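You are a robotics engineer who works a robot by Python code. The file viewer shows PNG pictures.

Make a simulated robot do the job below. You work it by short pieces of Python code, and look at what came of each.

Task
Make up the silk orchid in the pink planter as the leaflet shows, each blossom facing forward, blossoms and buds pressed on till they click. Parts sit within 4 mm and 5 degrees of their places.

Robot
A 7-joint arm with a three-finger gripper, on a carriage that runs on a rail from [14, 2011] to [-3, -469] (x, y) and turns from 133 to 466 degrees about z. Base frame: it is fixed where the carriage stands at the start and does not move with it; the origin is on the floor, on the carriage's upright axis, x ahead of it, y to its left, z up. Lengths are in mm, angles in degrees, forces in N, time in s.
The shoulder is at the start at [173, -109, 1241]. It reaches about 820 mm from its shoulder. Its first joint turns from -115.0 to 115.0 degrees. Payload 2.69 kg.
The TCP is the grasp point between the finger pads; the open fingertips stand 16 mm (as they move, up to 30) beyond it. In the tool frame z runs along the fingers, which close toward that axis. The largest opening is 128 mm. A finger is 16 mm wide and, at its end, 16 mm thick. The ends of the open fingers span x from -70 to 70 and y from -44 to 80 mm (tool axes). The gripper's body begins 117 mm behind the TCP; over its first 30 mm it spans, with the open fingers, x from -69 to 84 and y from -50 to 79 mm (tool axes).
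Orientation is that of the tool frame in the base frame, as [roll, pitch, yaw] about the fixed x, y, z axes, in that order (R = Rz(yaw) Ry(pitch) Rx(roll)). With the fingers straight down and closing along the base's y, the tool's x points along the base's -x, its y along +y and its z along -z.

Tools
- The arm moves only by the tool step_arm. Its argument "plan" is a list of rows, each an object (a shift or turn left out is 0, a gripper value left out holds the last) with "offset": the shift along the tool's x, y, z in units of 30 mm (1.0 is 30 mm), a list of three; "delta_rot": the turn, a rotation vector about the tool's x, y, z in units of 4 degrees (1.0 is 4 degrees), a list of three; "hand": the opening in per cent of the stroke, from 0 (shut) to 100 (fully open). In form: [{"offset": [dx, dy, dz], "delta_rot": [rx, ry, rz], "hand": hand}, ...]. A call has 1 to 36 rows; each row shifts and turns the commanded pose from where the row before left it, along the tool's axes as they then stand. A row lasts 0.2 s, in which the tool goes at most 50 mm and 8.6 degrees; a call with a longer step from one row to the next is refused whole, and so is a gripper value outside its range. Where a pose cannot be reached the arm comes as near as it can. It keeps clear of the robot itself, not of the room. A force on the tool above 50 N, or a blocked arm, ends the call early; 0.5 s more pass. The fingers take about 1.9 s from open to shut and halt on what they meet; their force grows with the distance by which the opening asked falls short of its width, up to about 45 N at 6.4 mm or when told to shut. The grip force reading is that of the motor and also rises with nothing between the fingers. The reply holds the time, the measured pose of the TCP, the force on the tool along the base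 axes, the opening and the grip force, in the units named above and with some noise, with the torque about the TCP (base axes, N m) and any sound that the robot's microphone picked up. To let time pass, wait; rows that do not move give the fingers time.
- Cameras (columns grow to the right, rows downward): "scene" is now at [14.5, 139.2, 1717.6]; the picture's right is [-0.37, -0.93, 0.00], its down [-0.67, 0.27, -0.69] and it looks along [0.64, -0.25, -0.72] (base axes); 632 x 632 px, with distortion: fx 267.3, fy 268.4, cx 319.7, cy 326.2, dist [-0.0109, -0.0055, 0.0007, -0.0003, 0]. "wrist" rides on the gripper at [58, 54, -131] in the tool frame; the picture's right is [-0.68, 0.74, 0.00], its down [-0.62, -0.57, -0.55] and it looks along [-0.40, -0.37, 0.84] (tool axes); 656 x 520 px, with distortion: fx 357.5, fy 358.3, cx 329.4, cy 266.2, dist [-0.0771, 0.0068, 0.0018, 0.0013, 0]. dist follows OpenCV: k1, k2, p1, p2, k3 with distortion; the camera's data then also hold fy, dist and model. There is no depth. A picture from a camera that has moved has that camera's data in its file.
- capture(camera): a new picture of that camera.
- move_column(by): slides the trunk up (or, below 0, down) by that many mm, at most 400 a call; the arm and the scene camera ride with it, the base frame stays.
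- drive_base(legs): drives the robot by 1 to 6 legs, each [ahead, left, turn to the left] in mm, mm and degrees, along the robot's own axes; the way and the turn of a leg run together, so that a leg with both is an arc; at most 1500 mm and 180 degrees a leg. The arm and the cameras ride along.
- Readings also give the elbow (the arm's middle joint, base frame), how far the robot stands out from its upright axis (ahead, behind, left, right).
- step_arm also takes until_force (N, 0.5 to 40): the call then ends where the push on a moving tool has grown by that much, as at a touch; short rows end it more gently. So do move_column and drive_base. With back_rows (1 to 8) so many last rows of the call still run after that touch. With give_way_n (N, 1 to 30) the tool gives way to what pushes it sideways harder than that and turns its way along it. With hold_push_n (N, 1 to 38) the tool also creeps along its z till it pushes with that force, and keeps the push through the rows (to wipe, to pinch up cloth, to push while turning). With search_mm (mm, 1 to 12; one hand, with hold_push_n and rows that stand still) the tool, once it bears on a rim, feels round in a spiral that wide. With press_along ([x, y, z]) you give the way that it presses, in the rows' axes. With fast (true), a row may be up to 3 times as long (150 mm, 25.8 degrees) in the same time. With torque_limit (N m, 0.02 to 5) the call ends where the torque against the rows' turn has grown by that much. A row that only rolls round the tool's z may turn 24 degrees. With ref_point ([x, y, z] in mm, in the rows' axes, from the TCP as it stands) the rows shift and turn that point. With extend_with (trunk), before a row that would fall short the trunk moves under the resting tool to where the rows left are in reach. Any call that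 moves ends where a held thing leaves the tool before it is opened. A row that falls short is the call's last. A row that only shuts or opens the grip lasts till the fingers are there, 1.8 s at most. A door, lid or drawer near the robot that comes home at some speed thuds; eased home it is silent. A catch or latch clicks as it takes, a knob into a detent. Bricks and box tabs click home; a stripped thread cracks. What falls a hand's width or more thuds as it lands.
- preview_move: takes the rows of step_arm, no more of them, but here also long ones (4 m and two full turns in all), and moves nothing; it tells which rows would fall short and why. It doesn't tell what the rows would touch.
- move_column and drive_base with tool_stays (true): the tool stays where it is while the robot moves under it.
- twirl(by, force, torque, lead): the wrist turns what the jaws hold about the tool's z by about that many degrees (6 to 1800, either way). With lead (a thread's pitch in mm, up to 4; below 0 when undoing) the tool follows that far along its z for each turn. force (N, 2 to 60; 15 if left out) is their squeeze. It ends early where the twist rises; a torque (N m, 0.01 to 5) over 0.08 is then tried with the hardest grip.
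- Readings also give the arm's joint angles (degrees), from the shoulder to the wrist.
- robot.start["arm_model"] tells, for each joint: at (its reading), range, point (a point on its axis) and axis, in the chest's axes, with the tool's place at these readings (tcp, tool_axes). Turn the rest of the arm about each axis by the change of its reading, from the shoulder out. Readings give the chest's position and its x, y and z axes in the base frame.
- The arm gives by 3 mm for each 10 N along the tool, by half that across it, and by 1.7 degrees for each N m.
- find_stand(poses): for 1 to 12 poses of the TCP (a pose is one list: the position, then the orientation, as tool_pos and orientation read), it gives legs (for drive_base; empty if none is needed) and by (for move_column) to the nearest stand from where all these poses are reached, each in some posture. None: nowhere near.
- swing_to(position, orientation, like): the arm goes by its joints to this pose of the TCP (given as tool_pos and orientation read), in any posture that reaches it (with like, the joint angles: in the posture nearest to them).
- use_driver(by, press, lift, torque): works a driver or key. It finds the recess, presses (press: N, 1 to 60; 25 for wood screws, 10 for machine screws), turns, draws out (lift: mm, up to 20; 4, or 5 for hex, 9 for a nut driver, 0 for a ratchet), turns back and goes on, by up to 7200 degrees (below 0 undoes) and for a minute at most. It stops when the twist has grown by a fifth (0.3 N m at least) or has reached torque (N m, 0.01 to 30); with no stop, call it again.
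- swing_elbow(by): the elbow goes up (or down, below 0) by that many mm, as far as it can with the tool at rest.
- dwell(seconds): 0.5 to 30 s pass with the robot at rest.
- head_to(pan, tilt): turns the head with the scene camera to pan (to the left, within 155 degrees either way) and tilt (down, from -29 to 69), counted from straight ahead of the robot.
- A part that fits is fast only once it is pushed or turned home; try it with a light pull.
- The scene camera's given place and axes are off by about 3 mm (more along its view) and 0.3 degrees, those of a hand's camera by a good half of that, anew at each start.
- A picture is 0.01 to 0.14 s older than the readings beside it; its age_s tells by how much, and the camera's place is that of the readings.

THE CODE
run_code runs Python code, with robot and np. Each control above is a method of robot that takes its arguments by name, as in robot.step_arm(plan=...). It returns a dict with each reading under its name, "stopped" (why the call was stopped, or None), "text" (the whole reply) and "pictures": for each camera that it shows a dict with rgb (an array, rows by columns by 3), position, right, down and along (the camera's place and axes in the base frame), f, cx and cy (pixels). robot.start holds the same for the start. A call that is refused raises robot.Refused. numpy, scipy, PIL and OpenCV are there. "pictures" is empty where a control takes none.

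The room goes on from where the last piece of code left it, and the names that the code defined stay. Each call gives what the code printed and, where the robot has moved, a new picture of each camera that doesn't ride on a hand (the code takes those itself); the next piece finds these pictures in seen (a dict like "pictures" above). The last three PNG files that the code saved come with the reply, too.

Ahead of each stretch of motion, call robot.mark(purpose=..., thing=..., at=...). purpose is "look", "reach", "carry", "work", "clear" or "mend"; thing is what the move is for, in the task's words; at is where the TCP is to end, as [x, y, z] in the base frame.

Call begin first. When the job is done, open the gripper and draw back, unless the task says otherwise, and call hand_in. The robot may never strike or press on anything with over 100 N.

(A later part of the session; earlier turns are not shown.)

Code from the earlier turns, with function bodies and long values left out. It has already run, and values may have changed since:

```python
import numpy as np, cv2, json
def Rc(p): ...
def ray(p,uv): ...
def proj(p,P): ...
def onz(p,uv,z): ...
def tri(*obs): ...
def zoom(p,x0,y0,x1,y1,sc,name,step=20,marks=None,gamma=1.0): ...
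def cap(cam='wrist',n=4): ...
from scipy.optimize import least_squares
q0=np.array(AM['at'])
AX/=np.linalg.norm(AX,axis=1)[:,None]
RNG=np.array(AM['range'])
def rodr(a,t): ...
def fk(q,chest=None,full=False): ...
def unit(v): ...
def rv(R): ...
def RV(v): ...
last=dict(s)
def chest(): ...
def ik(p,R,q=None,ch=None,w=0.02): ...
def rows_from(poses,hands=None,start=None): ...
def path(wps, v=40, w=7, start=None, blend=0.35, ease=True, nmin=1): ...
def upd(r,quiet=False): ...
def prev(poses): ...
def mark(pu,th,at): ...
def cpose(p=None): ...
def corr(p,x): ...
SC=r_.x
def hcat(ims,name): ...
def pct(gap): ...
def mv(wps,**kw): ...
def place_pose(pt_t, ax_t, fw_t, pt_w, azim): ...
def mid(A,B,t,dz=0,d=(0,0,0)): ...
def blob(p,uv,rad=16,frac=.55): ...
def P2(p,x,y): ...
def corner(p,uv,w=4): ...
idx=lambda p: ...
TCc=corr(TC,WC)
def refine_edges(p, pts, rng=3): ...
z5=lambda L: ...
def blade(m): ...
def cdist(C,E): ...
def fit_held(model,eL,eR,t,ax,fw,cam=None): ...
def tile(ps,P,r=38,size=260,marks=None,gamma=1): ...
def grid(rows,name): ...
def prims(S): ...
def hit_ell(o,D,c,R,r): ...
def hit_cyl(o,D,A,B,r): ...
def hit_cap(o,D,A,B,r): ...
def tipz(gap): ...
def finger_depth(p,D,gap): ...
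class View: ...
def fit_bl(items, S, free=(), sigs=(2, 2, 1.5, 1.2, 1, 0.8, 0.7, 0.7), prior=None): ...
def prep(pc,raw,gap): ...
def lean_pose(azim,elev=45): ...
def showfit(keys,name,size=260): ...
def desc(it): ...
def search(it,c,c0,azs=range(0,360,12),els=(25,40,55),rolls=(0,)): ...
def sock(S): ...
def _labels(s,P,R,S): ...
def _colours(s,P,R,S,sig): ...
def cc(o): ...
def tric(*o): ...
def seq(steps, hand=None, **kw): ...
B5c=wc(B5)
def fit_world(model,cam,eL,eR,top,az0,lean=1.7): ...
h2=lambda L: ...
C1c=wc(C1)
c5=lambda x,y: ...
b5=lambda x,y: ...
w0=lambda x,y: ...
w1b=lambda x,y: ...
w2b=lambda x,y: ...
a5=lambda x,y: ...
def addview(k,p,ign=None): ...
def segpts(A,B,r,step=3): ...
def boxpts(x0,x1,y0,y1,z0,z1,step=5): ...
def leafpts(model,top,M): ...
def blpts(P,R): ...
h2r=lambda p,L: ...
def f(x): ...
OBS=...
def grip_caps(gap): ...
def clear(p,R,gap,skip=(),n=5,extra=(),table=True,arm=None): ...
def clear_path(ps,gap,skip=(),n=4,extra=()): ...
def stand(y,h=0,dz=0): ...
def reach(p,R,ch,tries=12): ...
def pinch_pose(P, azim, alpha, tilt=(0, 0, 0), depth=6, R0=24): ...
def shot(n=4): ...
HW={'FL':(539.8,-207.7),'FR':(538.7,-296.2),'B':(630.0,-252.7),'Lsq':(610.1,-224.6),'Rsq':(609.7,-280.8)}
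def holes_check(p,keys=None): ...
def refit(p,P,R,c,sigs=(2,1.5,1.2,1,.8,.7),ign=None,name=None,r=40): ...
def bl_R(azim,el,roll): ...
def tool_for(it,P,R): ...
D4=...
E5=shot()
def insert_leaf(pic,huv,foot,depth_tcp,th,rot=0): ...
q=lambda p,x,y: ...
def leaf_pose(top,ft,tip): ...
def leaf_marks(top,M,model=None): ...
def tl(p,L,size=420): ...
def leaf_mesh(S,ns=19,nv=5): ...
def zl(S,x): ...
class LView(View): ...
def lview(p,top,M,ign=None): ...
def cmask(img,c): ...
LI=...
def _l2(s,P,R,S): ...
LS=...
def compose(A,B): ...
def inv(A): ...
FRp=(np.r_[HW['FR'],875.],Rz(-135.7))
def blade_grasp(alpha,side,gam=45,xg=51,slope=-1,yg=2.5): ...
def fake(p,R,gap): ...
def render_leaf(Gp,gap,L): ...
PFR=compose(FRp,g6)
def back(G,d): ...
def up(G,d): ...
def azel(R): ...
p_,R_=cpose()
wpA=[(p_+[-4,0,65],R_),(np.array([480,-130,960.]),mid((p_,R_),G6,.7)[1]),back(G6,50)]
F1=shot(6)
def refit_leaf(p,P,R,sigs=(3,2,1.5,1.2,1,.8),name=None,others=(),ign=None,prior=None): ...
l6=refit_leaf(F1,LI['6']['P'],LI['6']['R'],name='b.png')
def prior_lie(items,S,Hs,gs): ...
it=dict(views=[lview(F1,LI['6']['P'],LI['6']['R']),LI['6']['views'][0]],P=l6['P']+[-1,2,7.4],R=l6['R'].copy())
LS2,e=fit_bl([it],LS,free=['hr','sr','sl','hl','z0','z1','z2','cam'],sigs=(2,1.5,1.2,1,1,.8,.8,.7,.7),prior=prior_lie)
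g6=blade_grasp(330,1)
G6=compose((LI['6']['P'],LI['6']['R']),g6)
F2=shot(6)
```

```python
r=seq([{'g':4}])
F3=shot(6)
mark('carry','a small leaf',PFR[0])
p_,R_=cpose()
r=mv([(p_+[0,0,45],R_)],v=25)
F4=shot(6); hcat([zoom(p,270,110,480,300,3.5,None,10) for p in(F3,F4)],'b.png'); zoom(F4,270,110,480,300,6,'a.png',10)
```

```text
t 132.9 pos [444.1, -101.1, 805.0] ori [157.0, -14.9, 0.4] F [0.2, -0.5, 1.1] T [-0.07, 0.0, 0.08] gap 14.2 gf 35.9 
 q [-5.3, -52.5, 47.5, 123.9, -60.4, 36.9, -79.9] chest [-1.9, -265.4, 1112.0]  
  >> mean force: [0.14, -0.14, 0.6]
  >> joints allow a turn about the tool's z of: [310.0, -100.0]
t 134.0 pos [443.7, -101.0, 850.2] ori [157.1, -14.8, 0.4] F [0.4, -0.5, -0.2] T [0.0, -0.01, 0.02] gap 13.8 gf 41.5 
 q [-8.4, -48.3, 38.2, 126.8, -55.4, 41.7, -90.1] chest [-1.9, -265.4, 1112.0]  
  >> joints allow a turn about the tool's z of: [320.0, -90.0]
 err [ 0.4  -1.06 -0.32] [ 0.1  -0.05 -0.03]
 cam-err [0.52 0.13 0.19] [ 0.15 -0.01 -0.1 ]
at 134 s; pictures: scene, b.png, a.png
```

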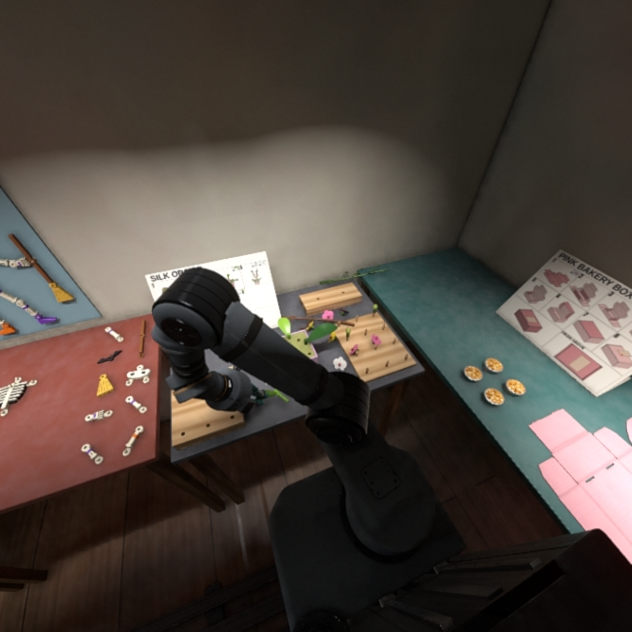

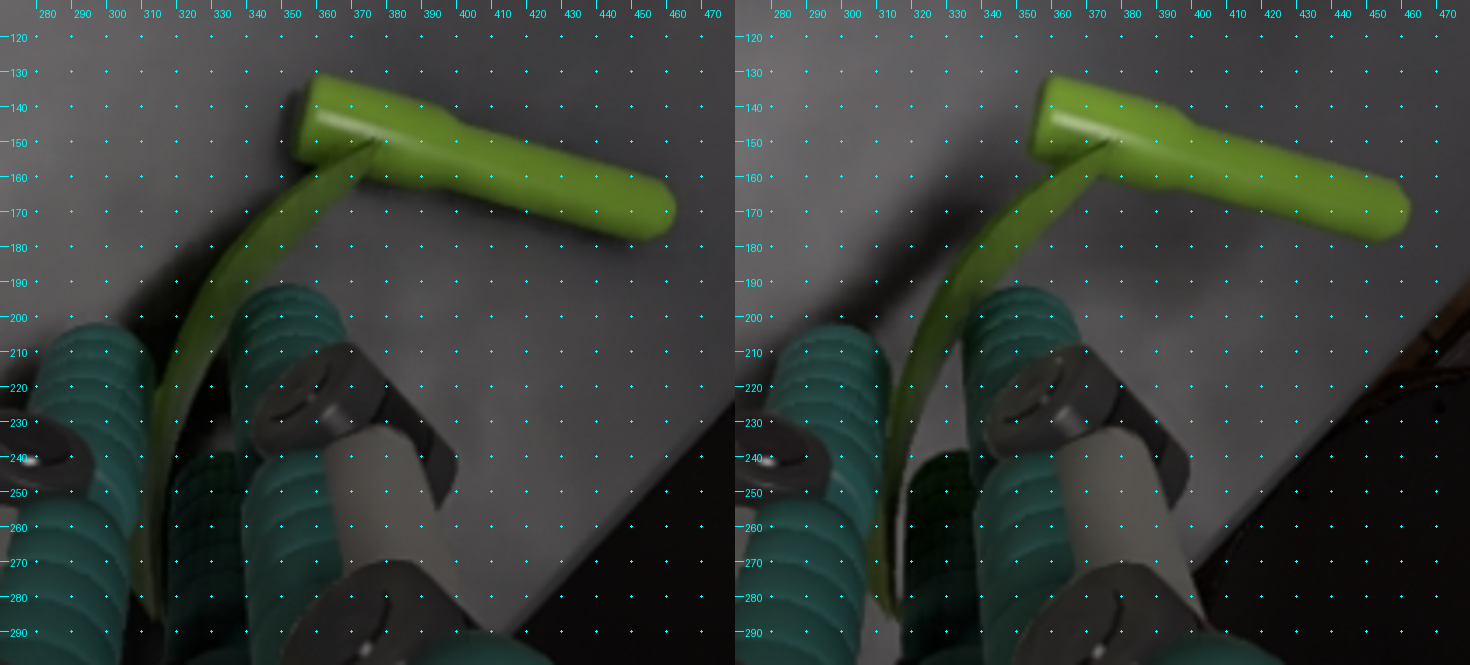

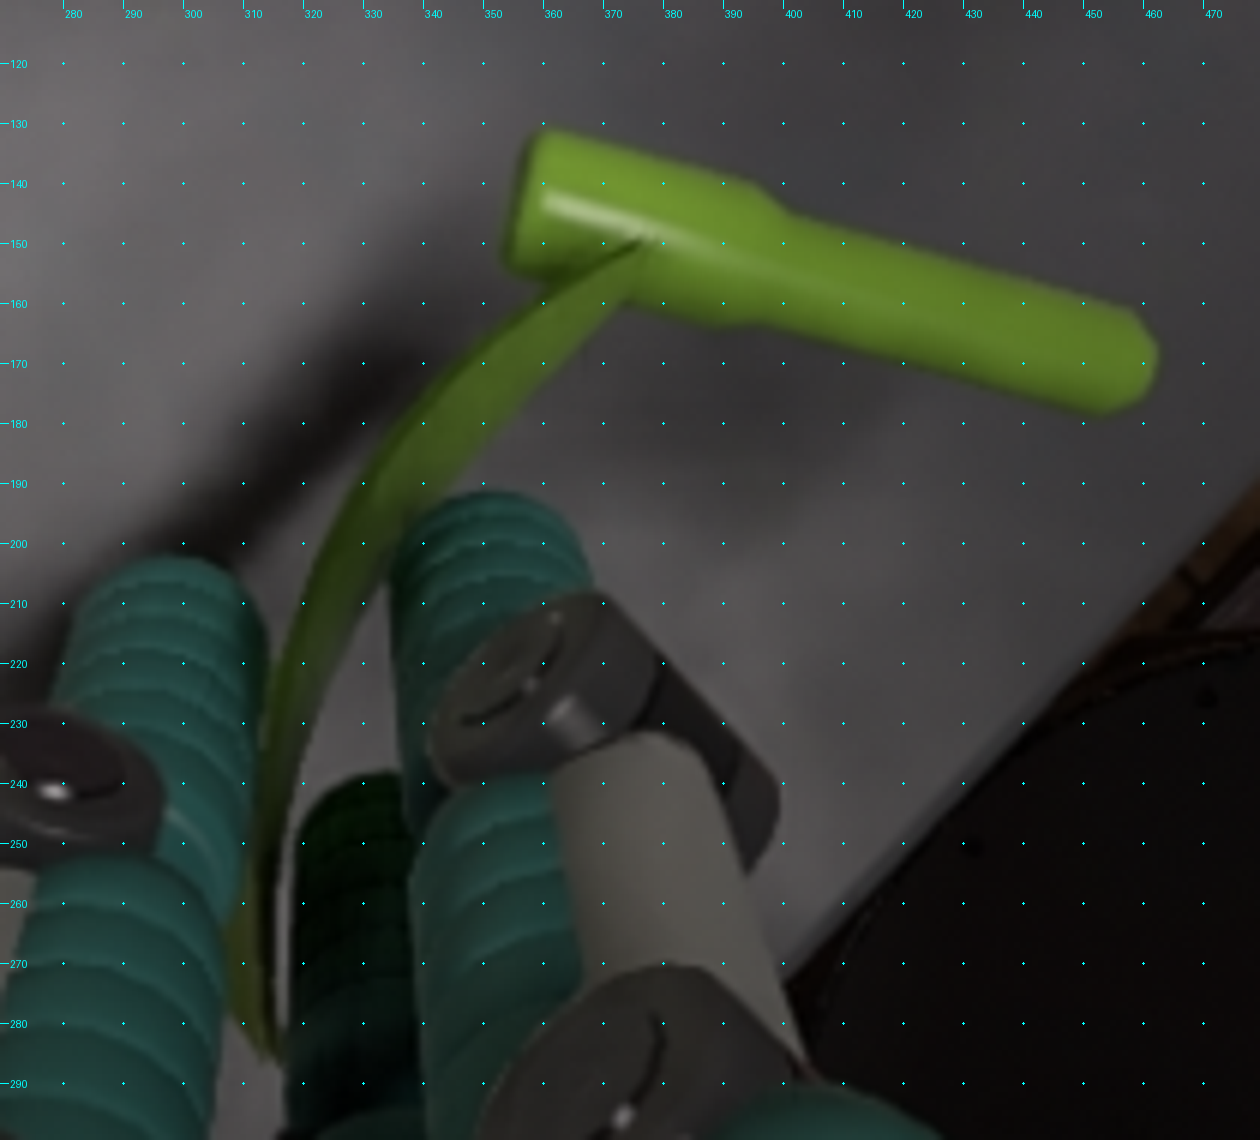

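```python
def kp_pose(cam,kps,P,R,pri=(1.5,1.5)):
    # kps: [(point in leaf frame, uv)], small change from (P,R)
    X=np.array([k[0] for k in kps],float);U=np.array([k[1] for k in kps],float); view=unit(P-cam['position'])
    def f(x):
        return np.r_[((proj(cam,X@(RV(x[3:])@R).T+P+x[:3])-U)/.4).ravel(),x[:3]/8,x[:3]@view/pri[0],x[3:]/10,(x[3:]-view*(x[3:]@view))/pri[1]]
    r=least_squares(f,np.zeros(6)); print('change',r.x,'res',np.abs(r.fun[:2*len(X)]).max()*.4); return P+r.x[:3],RV(r.x[3:])@R
tp,e1=tri((F2,(357,141.3)),(F1,(354.5,127.5)),q(B5c,357,238),q(E5,1127,229)); ftp,e2=tri((F2,(460.5,174.7)),q(B5c,345,371),q(C1c,201,760)); tipp,e3=tri((F2,(309,286)),q(B5c,132,178),q(E5,1295,333),q(C1c,207,690),q(D4,742,43))
print(tp,e1,ftp,e2,tipp,e3)
# put the points on the rays of the last view, at the triangulated heights
tp=onz(F2,(357,141.3),769.3); ftp=onz(F2,(460.5,174.7),768.2); tipp=onz(F2,(309,286),tipp[2])
P6,R6,tipL,SL=leaf_pose(tp,ftp,tipp); print(P6,tipL,SL)
pt,Rt=F2['tool']; P6t,R6t=Rt.T@(P6-pt),Rt.T@R6
P6t,R6t=kp_pose(TCc,[([0,0,0],(356.3,142.8)),([0,0,-SL],(460.7,169.5)),(tipL,(314,287))],P6t,R6t,pri=(1,1))
held=(P6t,R6t)
def held_caps(h): 
    P,R=h; return [('stalk',P,P-R[:,2]*55,5.5),('blade',P+R@np.array([25,0,4]),P+R@np.array([62,0,12]),15)]
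OBS.pop('leaf6')
PFR=compose(FRp,inv(held)); p_,R_=cpose()
wpB=[(p_+[0,-5,70],mid((p_,R_),PFR,.05)[1]),(np.array([470,-230,985.]),mid((p_,R_),PFR,.4)[1]),(np.array([500,-345,985.]),mid((p_,R_),PFR,.85)[1]),up(PFR,46)]
ps=path(wpB,w=7.5); print(len(ps),clear_path(ps,14,n=7,extra=held_caps(held))); prev(ps)
```

```text
[ 466.61 -152.73  769.64] [0.56 0.21 0.97 1.46] [ 415.06 -181.29  768.8 ] [0.61 0.51 0.35] [438.33 -84.84 796.83] [1.61 0.26 0.56 0.56 0.67]
[ 467.17 -152.93  769.3 ] [80.05 -0.    7.65] 59.98655872963569
change [-0.35 -0.97  1.7   0.41 -0.35 -3.06] res 0.5412031777386801
18 [(-5.1, 'leafF', 'stalk', 5), (7.2, 'planter', 'stalk', 17), (26.3, 'leafR', 'k1_90', 17), (58.6, 'leafboard', 'blade', 0), (62.2, 'table', 'stalk', 0), (65.1, 'm1', 'palm', 17), (67.5, 'leafL', 'stalk', 4)]
preview: would fall short: row 7, 8, 9, 10, 11, 12, 13, 14, 15, 16, 17, 18 (row 7: joint 4 at its end (1 is at the shoulder); short by 8.0 mm and 2.0 degrees; another posture of the arm reaches the last pose; with extend_with the robot looks for a place from which the rows are in reach)
at 134 s; pictures: scene
```

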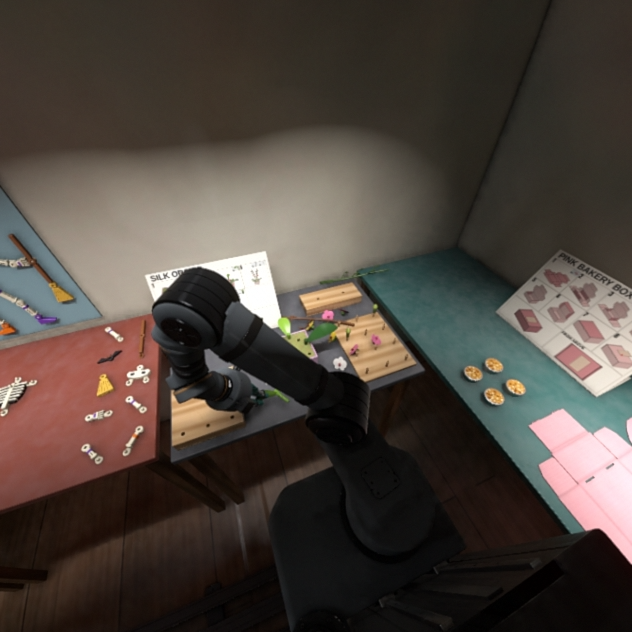

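```python
def okp(ps,start=None):
    r=robot.preview_move(plan=rows_from(ps,start=start)); return 'every row' in r['text'],r['text']
for xm in(540,580,620):
    wpB=[(p_+[20,0,110],mid((p_,R_),PFR,.08)[1]),(np.array([xm,-215,1010.]),mid((p_,R_),PFR,.4)[1]),(np.array([(xm+500)/2,-345,995.]),mid((p_,R_),PFR,.85)[1]),up(PFR,46)]
    ps=path(wpB,w=7.5); print(xm,len(ps),clear_path(ps,14,n=4,extra=held_caps(held)),okp(ps))
```

```text
540 19 [(7.2, 'planter', 'stalk', 18), (22.6, 'leafF', 'stalk', 4), (23.5, 'leafR', 'stalk', 16), (46.0, 'leafL', 'stalk', 4)] (False, 'would fall short: row 8, 9, 10, 11, 12, 13, 14, 15, 16, 17, 18, 19 (row 8: joint 7 at its end (1 is at the shoulder); short by 9.0 mm and 2.0 degrees; another posture of the arm reaches the last pose; with extend_with the robot looks for a place from which the rows are in reach)')
580 19 [(7.2, 'planter', 'stalk', 18), (19.8, 'leafR', 'stalk', 16), (26.1, 'leafF', 'stalk', 4), (38.7, 'leafL', 'stalk', 4)] (False, 'would fall short: row 8, 9, 10, 11, 12, 13, 14, 15, 16, 17, 18, 19 (row 8: joint 7 at its end (1 is at the shoulder); short by 15.0 mm and 4.0 degrees; another posture of the arm reaches the last pose; with extend_with the robot looks for a place from which the rows are in reach)')
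620 19 [(7.2, 'planter', 'stalk', 18), (17.5, 'leafR', 'stalk', 17), (29.5, 'leafF', 'stalk', 18), (33.5, 'leafL', 'stalk', 4)] (False, 'would fall short: row 8, 9, 10, 11, 12, 13, 14, 15, 16, 17, 18, 19 (row 8: joint 7 at its end (1 is at the shoulder); short by 21.0 mm and 5.0 degrees; another posture of the arm reaches the last pose; with extend_with the robot looks for a place from which the rows are in reach)')
at 134 s; pictures: scene
```

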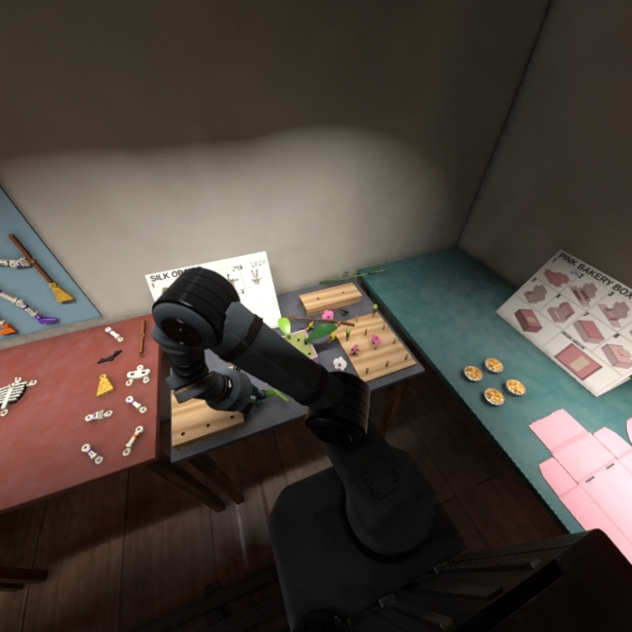

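```python
def track(ps,q=None,ch=None,free7=False):
    global RNG
    q=np.array(last['joint angles'] if q is None else q,float); out=[]; R_old=RNG.copy()
    if free7: RNG=RNG.copy(); RNG[6]=[-720,720]
    try:
        for p,R in ps: q,e=ik(p,R,q,ch,w=.01); out.append(np.r_[q,e])
    finally: RNG=R_old
    return np.array(out)
def arm_caps(q,ch=None):
    p,R,J=fk(q,ch or chest(),True); return [('upper',J[2],J[3],55),('fore',J[3],J[4],50),('fore2',J[4],J[5],45),('j6',J[5],J[6],48)]
def sols(p,R,ch=None,n=40,seed=1):
    rs=np.random.RandomState(seed); out=[]
    for i in range(n):
        q,e=ik(p,R,rs.uniform(RNG[:,0]*.8,RNG[:,1]*.8),ch,w=.002)
        if e<.5: out.append(q)
    return np.array(sorted(out,key=lambda q:(q[5]>0,q[0])))
wpB=[(p_+[20,0,110],mid((p_,R_),PFR,.08)[1]),(np.array([560,-215,1010.]),mid((p_,R_),PFR,.4)[1]),(np.array([530,-345,995.]),mid((p_,R_),PFR,.85)[1]),up(PFR,46)]
print(track(path(wpB,w=7.5),free7=True).round())
print(sols(*PFR).round())
```

```text
[[  -8.  -48.   34.  128.  -55.   42.  -93.    0.]
 [  -8.  -47.   25.  130.  -52.   45. -101.    0.]
 [  -6.  -47.   17.  130.  -49.   48. -110.    0.]
 [  -3.  -47.   11.  132.  -48.   45. -116.    0.]
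 [   4.  -47.    6.  135.  -45.   36. -122.    0.]
 [  14.  -49.    4.  136.  -36.   26. -134.    0.]
 [  28.  -57.    6.  132.  -15.   18. -157.    0.]
 [  50.  -72.   13.  123.   18.   17. -196.    0.]
 [  68.  -83.   20.  113.   43.   24. -231.    0.]
 [  79.  -86.   26.  108.   56.   34. -255.    0.]
 [  86.  -86.   31.  104.   61.   45. -272.    0.]
 [  90.  -83.   36.  101.   60.   57. -285.    0.]
 [  91.  -79.   42.   97.   57.   69. -295.    0.]
 [  91.  -74.   48.   92.   52.   81. -303.    0.]
 [  90.  -69.   55.   85.   46.   93. -310.    0.]
 [  88.  -64.   62.   78.   39.  105. -318.    0.]
 [  86.  -60.   71.   71.   33.  115. -327.    0.]
 [  82.  -55.   81.   63.   26.  126. -336.    0.]
 [  80.  -52.   87.   57.   21.  132. -341.    0.]]
[[   3.   50.   97.   46.  -59. -164.  -45.]
 [   3.   50.   97.   46.  -59. -164.  -45.]
 [   3.   50.   97.   46.  -59. -164.  -45.]
 [   3.   50.   97.   46.  -59. -164.  -45.]
 [   3.   50.   97.   46.  -59. -164.  -45.]
 [   3.   50.   97.   46.  -59. -164.  -45.]
 [   9.   42.   94.   54.  -70. -151.  -60.]
 [  18.   31.   91.   62.  -77. -141.  -71.]
 [  21.   27.   91.   63.  -78. -139.  -74.]
 [  40.    1.   89.   69.  -78. -131.  -81.]
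 [  54.  -18.   90.   66.  -73. -129.  -79.]
 [  61.  -28.   91.   63.  -70. -130.  -76.]
 [  70.  -39.   93.   56.  -66. -131.  -70.]
 [  70.  -39.   93.   56.  -66. -131.  -70.]
 [  72.  -43.   94.   53.  -64. -132.  -68.]
 [  87.  -60.  107.   21.  -51. -140.  -43.]
 [  13.   37.   93.   57.  -12.  146.   -3.]
 [  16.   34.   92.   60.   -9.  143.   -2.]
 [  17.   32.   92.   61.   -8.  142.   -2.]
 [  17.   32.   92.   61.   -8.  142.   -2.]
 [  19.   30.   91.   62.   -6.  141.   -1.]
 [  19.   29.   91.   62.   -6.  140.   -1.]
 [  22.   26.   91.   64.   -4.  138.    0.]
 [  24.   22.   90.   65.   -2.  137.    1.]
 [  26.   21.   90.   66.   -1.  136.    1.]
 [  26.   20.   90.   66.   -1.  136.    1.]
 [  33.   10.   89.   68.    3.  133.    3.]
 [  41.    0.   89.   69.    7.  131.    4.]
 [  44.   -4.   89.   69.    9.  130.    5.]
 [  45.   -6.   89.   69.   10.  130.    5.]
 [  50.  -14.   89.   68.   12.  129.    7.]
 [  56.  -20.   90.   66.   14.  129.    8.]
 [  58.  -23.   90.   65.   15.  129.    9.]
 [  61.  -28.   91.   63.   16.  130.   10.]
 [  71.  -41.   94.   55.   19.  131.   15.]
 [  73.  -43.   94.   53.   19.  132.   16.]]
at 134 s; pictures: none, as the robot has not moved
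```

```python
def jpath(q_end,T,lift=0,v=42,w=7.6,start=None,q=None,ch=None,shape=None,push=(0,0,0),N=240):
    # joint-space arc to the pose T, pinned exactly at both ends, with a lift in the middle
    ch=ch or chest(); q=np.array(last['joint angles'] if q is None else q,float); S=start or cpose()
    A=fk(q,ch);B=fk(q_end,ch); out=[]
    for t in np.linspace(0,1,N):
        p,R=fk(q+(q_end-q)*t,ch); b=(shape(t) if shape else np.sin(np.pi*t)**.7)
        out.append((p+(1-t)*(S[0]-A[0])+t*(T[0]-B[0])+b*(np.array(push)+[0,0,lift]),RV((1-t)*rv(S[1]@A[1].T)+t*rv(T[1]@B[1].T))@R))
    return out
def resample(dense,v=42,w=7.6,start=None):
    dense=[start or cpose()]+list(dense)
    c=np.r_[0,np.cumsum([max(np.linalg.norm(b[0]-a[0])/v,np.linalg.norm(rv(a[1].T@b[1]))/w) for a,b in zip(dense,dense[1:])])]
    n=int(np.ceil(c[-1]+1)); wt=np.ones(n); wt[0]=wt[-1]=.5; out=[]
    for s_ in np.cumsum(wt)/wt.sum()*c[-1]:
        i=min(np.searchsorted(c,s_-1e-9),len(c)-1); i=max(i,1); t=(s_-c[i-1])/max(c[i]-c[i-1],1e-9); out.append(mid(dense[i-1],dense[i],min(max(t,0),1)))
    return out
def run(ps,hand=None,hands=None,start=None,**kw):
    start=start or cpose(); rows=rows_from(ps,hands if hands is not None else([hand]*len(ps) if hand is not None else None),start=start)
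    for i in range(0,len(rows),36):
        r=robot.step_arm(plan=rows[i:i+36],**kw); upd(r,i+36<len(rows) and not r['stopped'])
        if r['stopped']: break
    c=cpose(); print(' cam-err',c[0]-ps[-1][0],rv(c[1]@ps[-1][1].T)); return r
T=up(PFR,46)
for qs in([40,1,85,70,-78,-131,-81],[40,0,85,69,7,131,4]):
    qe,e=ik(*T,qs); d=jpath(qe,T); P=np.array([x[0] for x in d]); print(qe,e,P[::30].round(),sep='\n')
    ps=resample(d); print(len(ps),clear_path(ps,14,extra=held_caps(held)),okp(ps[:36],cpose()))
```

```text
[  39.85    1.1    79.82   78.49  -78.32 -130.35  -81.38]
0.003486869615475583
[[ 444. -100.  851.]
 [ 508.  -64.  811.]
 [ 569.  -45.  795.]
 [ 621.  -48.  800.]
 [ 655.  -75.  822.]
 [ 664. -126.  853.]
 [ 641. -195.  886.]
 [ 586. -275.  913.]]
19 [(-53.9, 'table', 'stalk', 6), (-16.0, 'leafR', 'palm', 13), (-15.9, 'leafL', 'palm', 6), (-14.3, 'leafboard', 'blade', 3)] (True, 'every row is in reach')
[ 40.25   0.55  79.82  78.5    7.41 130.27   4.24]
0.003735674231767896
[[ 444. -100.  851.]
 [ 445. -187.  847.]
 [ 416. -250.  846.]
 [ 377. -282.  849.]
 [ 351. -283.  855.]
 [ 352. -271.  867.]
 [ 386. -265.  883.]
 [ 443. -289.  904.]]
38 [(-16.0, 'leafF', 'blade', 32), (-0.4, 'planter', 'stalk', 35), (11.3, 'leafR', 'palm', 28), (16.9, 'w3', 'blade', 10)] (True, 'every row is in reach')
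at 134 s; pictures: scene
```

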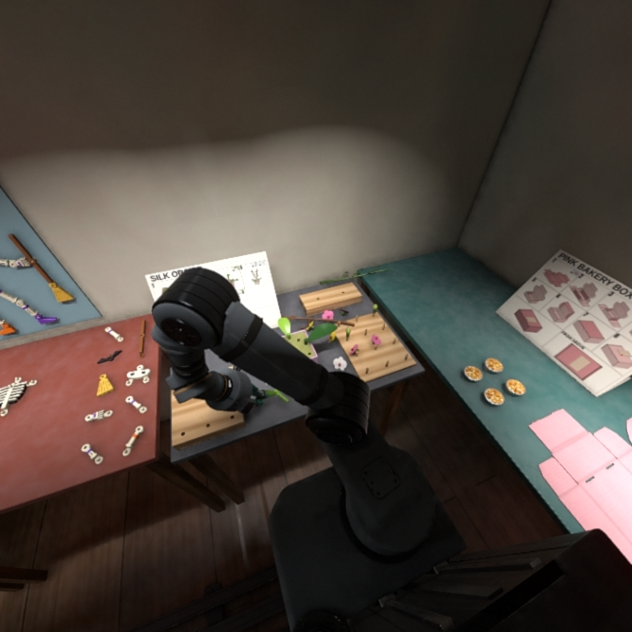

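```python
def jpath(q_end,T,dq=None,start=None,q=None,ch=None,shape=None,push=(0,0,0),N=240):
    ch=ch or chest(); q=np.array(last['joint angles'] if q is None else q,float); S=start or cpose()
    A=fk(q,ch);B=fk(q_end,ch); out=[]; dq=np.zeros(7) if dq is None else np.array(dq,float)
    for t in np.linspace(0,1,N)[1:]:
        b=(shape(t) if shape else max(np.sin(np.pi*t),0)**.6); p,R=fk(q+(q_end-q)*t+b*dq,ch)
        out.append((p+(1-t)*(S[0]-A[0])+t*(T[0]-B[0])+b*np.array(push),RV((1-t)*rv(S[1]@A[1].T)+t*rv(T[1]@B[1].T))@R))
    return out
qe,e=ik(*T,[40,1,85,70,-78,-131,-81])
for d3,d4 in((-26,8),(-30,12),(-32,20)):
    d=jpath(qe,T,[0,0,d3,d4,0,0,0]); P=np.array([x[0] for x in d]); print(P[::30].round().tolist())
    ps=resample(d); print(len(ps),clear_path(ps,14,n=5,extra=held_caps(held)),okp(ps[:36],cpose()))
print(clear(*PFR,14,arm=arm_caps(ik(*PFR,qe)[0]),n=6), fk(ik(*PFR,qe)[0],chest(),True)[2])
```

```text
[[448.0, -95.0, 857.0], [532.0, -42.0, 892.0], [605.0, -23.0, 934.0], [662.0, -35.0, 978.0], [693.0, -72.0, 1011.0], [695.0, -131.0, 1025.0], [666.0, -206.0, 1017.0], [602.0, -288.0, 989.0]]
20 [(7.2, 'planter', 'stalk', 19), (8.9, 'w4', 'blade', 2), (17.6, 'leafR', 'stalk', 18), (29.5, 'leafF', 'stalk', 19), (30.7, 'leafB', 'stalk', 16)] (True, 'every row is in reach')
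[[447.0, -96.0, 858.0], [525.0, -49.0, 898.0], [594.0, -31.0, 943.0], [646.0, -40.0, 989.0], [677.0, -74.0, 1024.0], [682.0, -130.0, 1038.0], [657.0, -203.0, 1030.0], [598.0, -286.0, 999.0]]
20 [(7.2, 'planter', 'stalk', 19), (16.1, 'w4', 'blade', 3), (19.3, 'leafR', 'stalk', 18), (27.0, 'leafL', 'blade', 4), (29.5, 'leafF', 'stalk', 19)] (True, 'every row is in reach')
[[445.0, -100.0, 858.0], [501.0, -72.0, 890.0], [556.0, -54.0, 923.0], [602.0, -55.0, 962.0], [634.0, -80.0, 998.0], [645.0, -127.0, 1020.0], [631.0, -195.0, 1023.0], [585.0, -278.0, 1001.0]]
20 [(7.2, 'planter', 'stalk', 19), (14.7, 'leafL', 'blade', 5), (21.9, 'w4', 'blade', 3), (23.4, 'leafR', 'stalk', 18), (29.5, 'leafF', 'stalk', 19)] (True, 'every row is in reach')
[(17.0, 'planter', 'tip90'), (24.3, 'm1', 'palm'), (29.2, 'leafR', 'k1_90'), (43.3, 'm2', 'wrist'), (48.1, 'leafF', 'tip210'), (48.2, 'w1', 'k2_90')] [[  58.1  -265.4  1012.  ]
 [ 178.47 -366.21 1092.  ]
 [ 178.47 -366.21 1112.  ]
 [ 395.89 -554.63 1081.58]
 [ 441.67 -594.27 1025.63]
 [ 486.58 -633.18  878.64]
 [ 490.49 -563.3   879.32]]
at 134 s; pictures: scene
```

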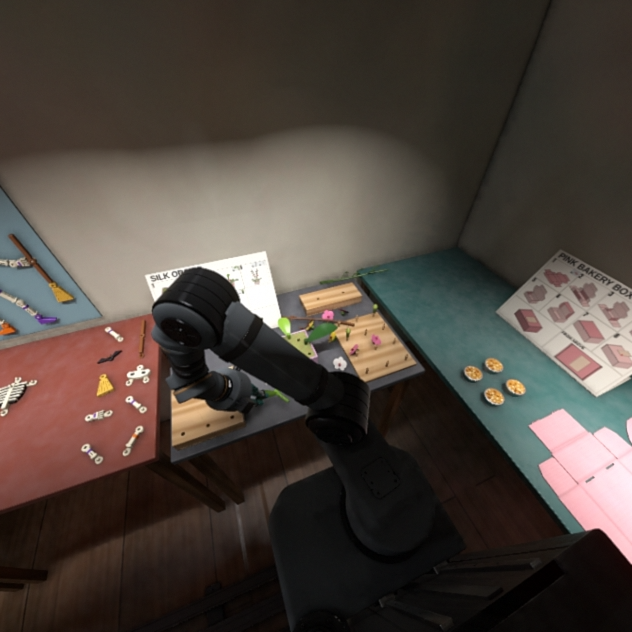

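```python
def scene(n=6):
    p=cap('scene',n); return corr(p,SC)
def axes_w(q,ch=None):
    ch=ch or chest(); Rm=np.eye(3); out=[]
    for i in range(7): out.append(ch[1]@Rm@AX[i]); Rm=Rm@rodr(AX[i],np.radians(q[i]-q0[i]))
    return np.array(out)
S3=scene(); qn=np.array(last['joint angles']); p,R,J=fk(qn,chest(),True); A_=axes_w(qn)
zoom(S3,110,260,330,450,6,'a.png',0,marks=proj(S3,np.r_[J[3:],[p],[J[5]-A_[5]*d for d in(30,60,90)]]))
print(proj(S3,np.r_[J[3:],[p],[J[5]-A_[5]*90]]), axes_w(ik(*PFR,qe)[0])[4:])
```

```text
[[198.8  308.56]
 [180.99 333.4 ]
 [191.31 381.16]
 [213.15 386.14]
 [257.9  396.31]
 [169.24 341.46]] [[ 0.28 -0.25 -0.93]
 [-0.33  0.53 -0.78]
 [ 0.06  1.    0.01]]
at 134 s; pictures: a.png
```

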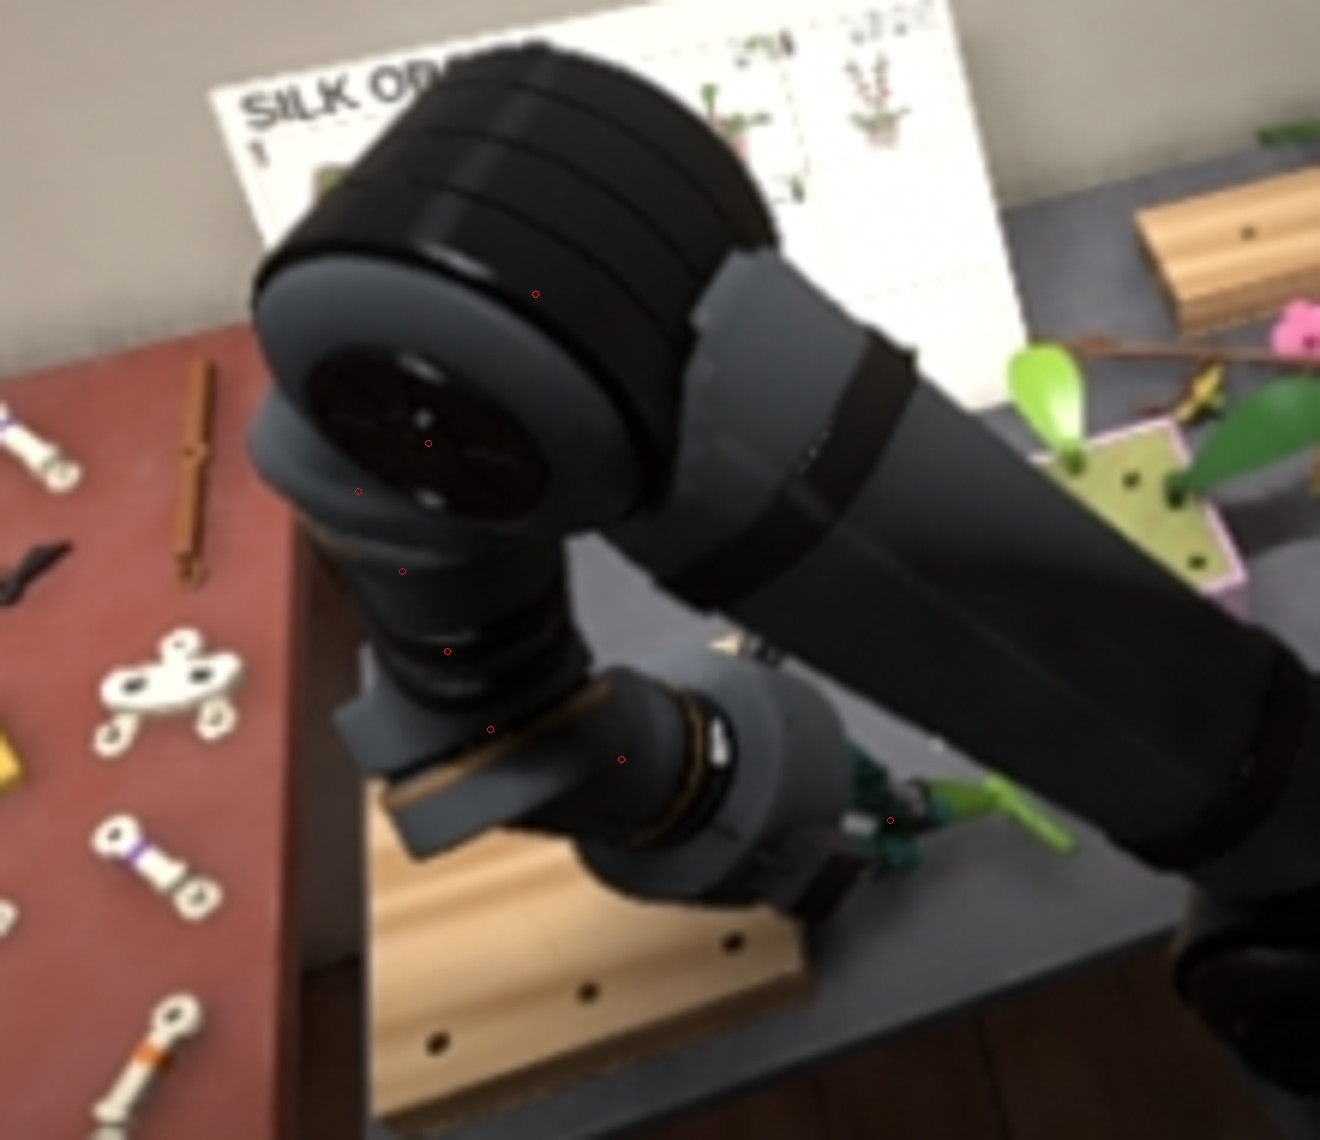

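```python
T=up(PFR,47)
d=jpath(qe,T,[0,0,-40,18,0,0,0],shape=lambda t:max(np.sin(np.pi*t),0)**.55)
ps=resample(d); print(len(ps),clear_path(ps,14,n=5,extra=held_caps(held))); ok=okp(ps,cpose()); print(ok)
if ok[0]:
    r=run(ps)
    F5=shot(6); zoom(F5,0,0,656,520,2,'a.png',20); zoom(F5,330,110,530,250,6,'b.png',10,marks=proj(F5,[[*HW[k],850.3] for k in HW]))
    S4=scene(); zoom(S4,260,300,380,420,8,'c.png',10)
```

```text
21 [(5.3, 'leafL', 'stalk', 5), (8.2, 'planter', 'stalk', 20), (21.6, 'leafR', 'stalk', 19), (29.5, 'leafF', 'stalk', 20), (37.8, 'w4', 'blade', 3)]
(True, 'every row is in reach')
t 138.7 pos [505.7, -355.4, 924.7] ori [-89.0, -56.0, -4.0] F [-0.4, -0.2, 0.2] T [0.0, 0.02, 0.01] gap 13.6 gf 40.4 
 q [49.2, -12.1, 80.9, 75.7, -74.6, -129.9, -79.3] chest [-2.1, -265.3, 1111.9]  
  >> joints allow a turn about the tool's z of: [250.0, -150.0]
 cam-err [ 4.31  0.31 -4.43] [-0.12  0.07  0.05]
at 139 s; pictures: scene, a.png, b.png, c.png
```

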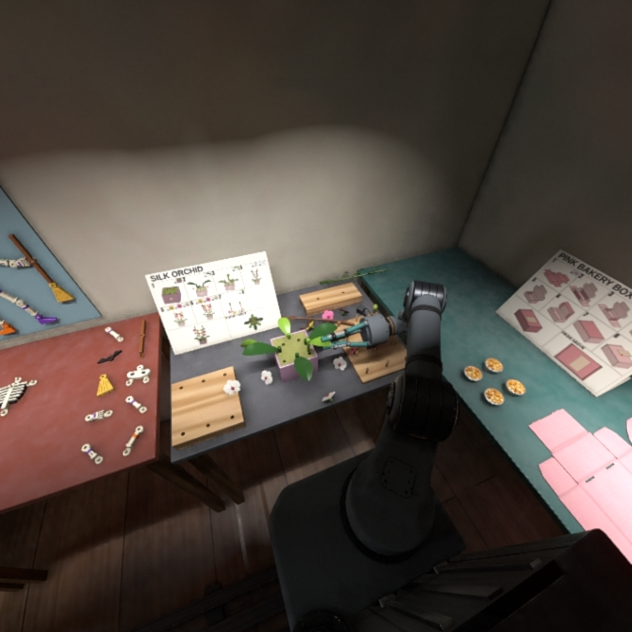

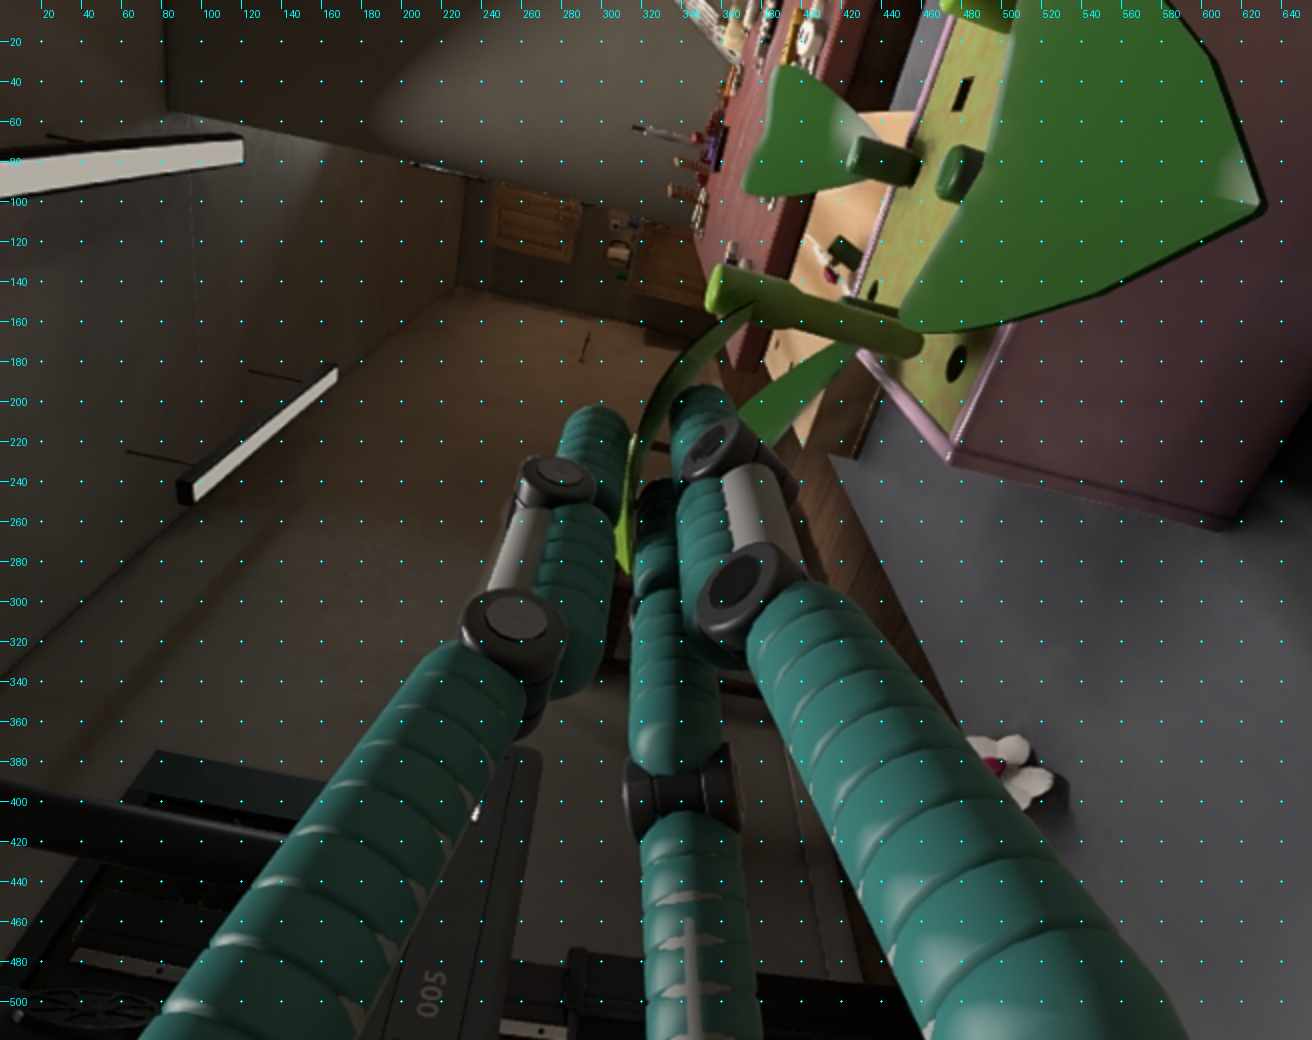

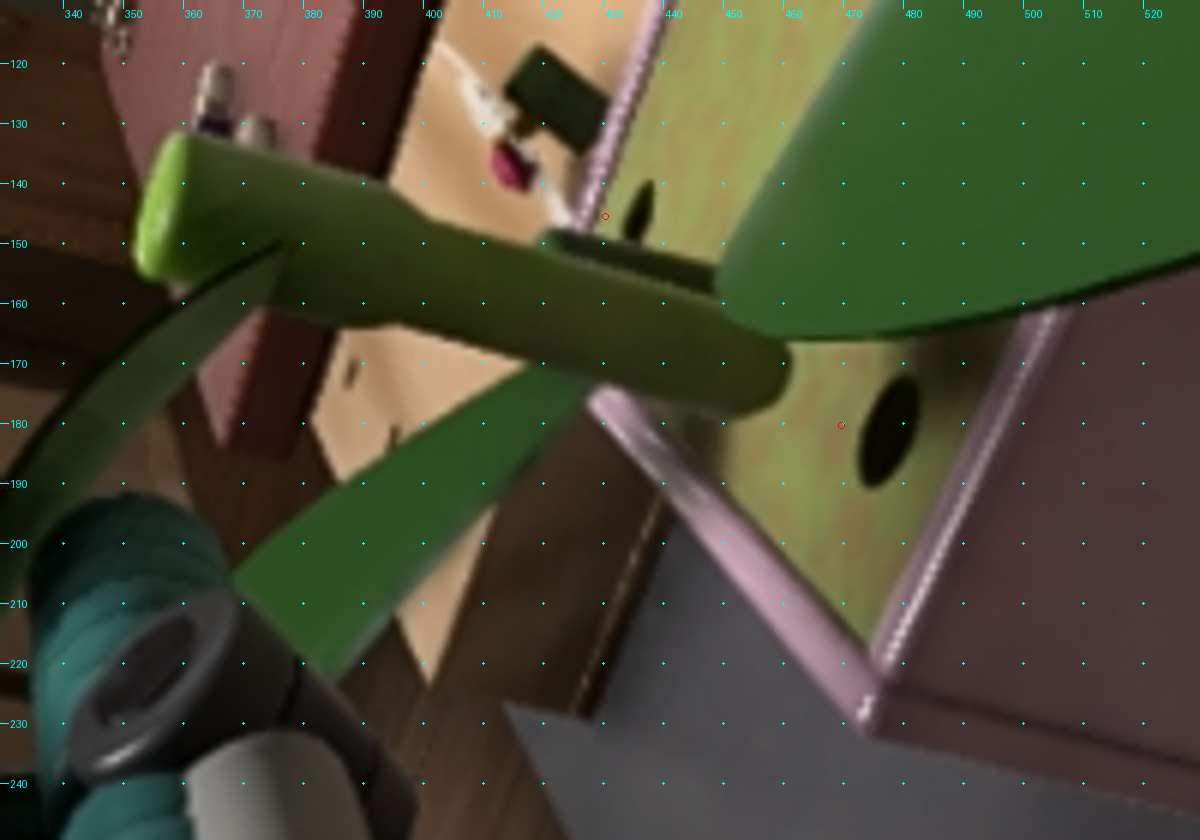

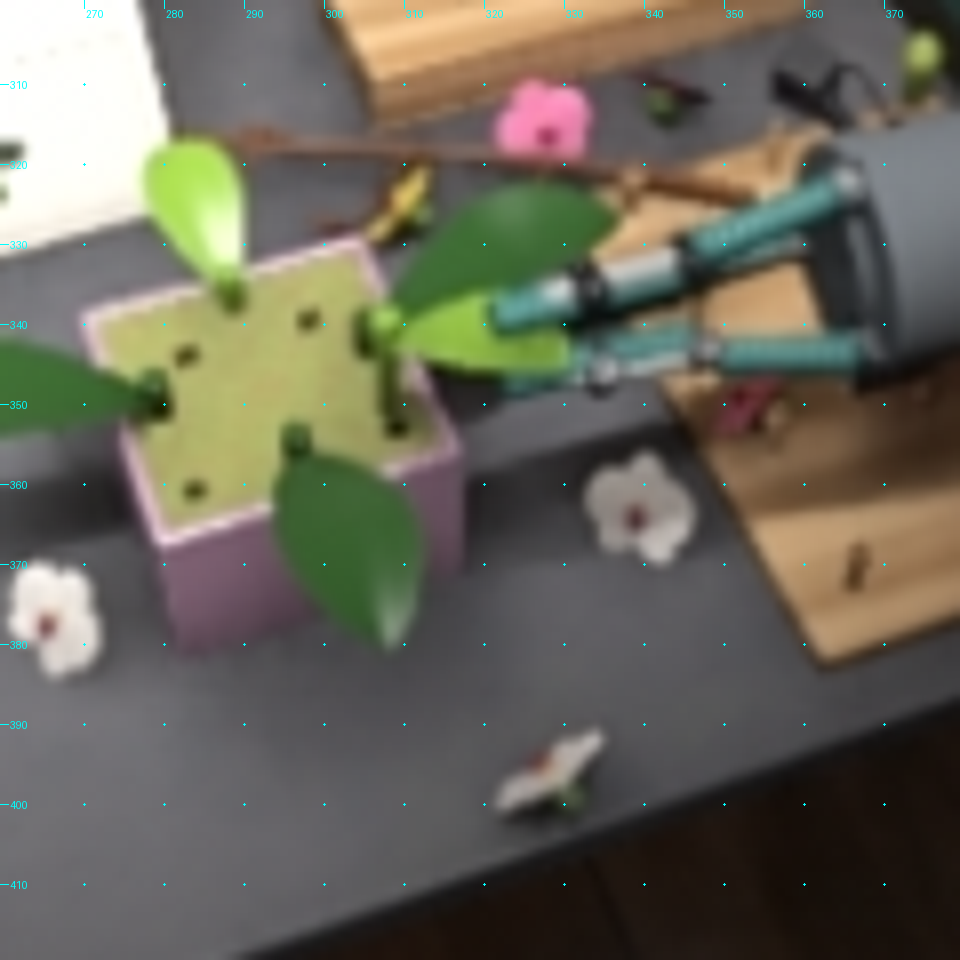

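```python
def zof(p,uv,xy):
    o,d=ray(p,uv); t=(np.array(xy)-o[:2])@d[:2]/(d[:2]@d[:2]); X=o+t*d; return X,np.linalg.norm(X[:2]-xy)
print('FR hole',zof(F5,(477.6,181.3),HW['FR']),'FL',zof(F5,(436,145.5),HW['FL']))
print('rim corner',zof(F5,(473.5,231.5),(517.9,-317)),'bottom',zof(F5,(613,264),(517.9,-317)))
print('left leaf top',zof(F5,(425.5,76.5),(584.5,-205.5)),'base',zof(F5,(457,84.5),(584.3,-206.3)))
pt,Rt=F5['tool']; top=pt+Rt@held[0]; ax=Rt@held[1][:,2]; foot=top-ax*SL; print('top',top,'foot',foot,'axis',ax,'blade az',np.degrees(np.arctan2(*(Rt@held[1][:,0])[1::-1])))
print(proj(F5,[top,foot]))
print('scene holes',[proj(S4,[*HW[k],848]) for k in('FR','FL','Lsq','Rsq')],[blob(S4,proj(S4,[*HW[k],848]),3)[0] for k in('FR','FL','Lsq','Rsq')],proj(S4,[top,foot]))
grid([[zoom(p,230,310,340,385,6,None,10,marks=proj(p,np.concatenate([OBS[k][[39,239],:3] for k in('leafL','leafR','leafF','leafB')]))) for p in(S3,S4)]],'a.png')
```

```text
FR hole (array([ 539.29, -296.09,  845.72]), np.float64(0.5971420776283984)) FL (array([ 540.95, -207.56,  846.11]), np.float64(1.1556818760059198))
rim corner (array([ 517.39, -317.17,  846.5 ]), np.float64(0.5382643299640568)) bottom (array([ 518.75, -316.72,  755.39]), np.float64(0.8909491294960261))
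left leaf top (array([ 584.88, -205.51,  870.53]), np.float64(0.3837181006485189)) base (array([ 585.76, -206.35,  846.61]), np.float64(1.4649524795764148))
top [ 542.95 -295.87  917.41] foot [ 542.88 -295.99  857.42] axis [0. 0. 1.] blade az -135.64756336782887
[[355.82 142.26]
 [460.97 169.9 ]]
scene holes [array([308.97, 353.3 ]), array([283.59, 361.1 ]), array([282.47, 344.16]), array([297.87, 339.61])] [array([309.75, 351.75]), array([284., 361.]), array([283., 344.]), array([298.  , 339.67])] [[307.77 338.99]
 [308.4  350.67]]
at 139 s; pictures: a.png
```

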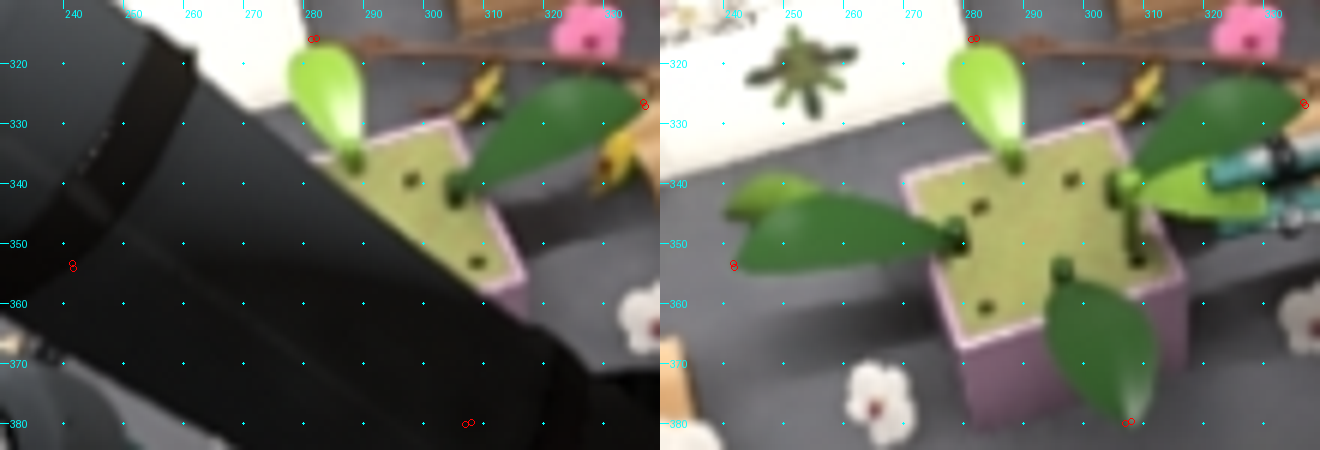

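```python
def pnp(p,pairs,st=3,sr=.25,sp=.4):
    X=np.array([a for a,b in pairs],float);U=np.array([b for a,b in pairs],float)
    def mk(x):
        d=dict(p); M=Rc(p)@RV(x[3:]).T; d.update(position=p['position']+x[:3],right=M[0],down=M[1],along=M[2])
        if 'tool' in p: d['tool']=(p['position']+x[:3]+RV(x[3:])@(p['tool'][0]-p['position']),RV(x[3:])@p['tool'][1])
        return d
    r=least_squares(lambda x:np.r_[((proj(mk(x),X)-U)/sp).ravel(),x[:3]/st,x[3:]/sr],np.zeros(6),loss='soft_l1')
    C=np.linalg.inv(r.jac.T@r.jac); print('pnp',r.x,'res px',np.round(r.fun[:2*len(X)]*sp,1),'sd',np.sqrt(np.diag(C))[:3]); return mk(r.x)
ZF=850.
zoom(F5,410,20,510,110,10,'a.png',10); zoom(F5,590,240,640,280,10,'b.png',10)
g=S4['rgb'].astype(float)
for v in range(342,353): 
    row=g[v,305:312,1]; w=np.clip(row.max()-row-15,0,None); print(v,row.round(),(np.arange(305,312)@w/w.sum()).round(2))
```

```text
342 [ 60.  88. 113. 120. 134. 164. 178.] 306.4
343 [ 51.  72. 100. 113. 140. 166. 174.] 306.31
344 [ 82.  83.  94.  92. 112. 146. 160.] 306.74
345 [144. 132. 104.  78.  92. 130. 150.] 308.12
346 [166. 149. 106.  72.  91. 132. 148.] 308.28
347 [165. 148. 103.  69.  89. 132. 140.] 308.35
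348 [161. 146. 102.  65.  78. 112. 114.] 308.73
349 [161. 145. 100.  62.  66.  79.  80.] 309.06
350 [161. 144.  97.  59.  63.  74.  75.] 309.06
351 [159. 147. 105.  62.  61.  74.  81.] 309.11
352 [157. 156. 130.  77.  54.  63.  82.] 309.36
at 139 s; pictures: a.png, b.png
```

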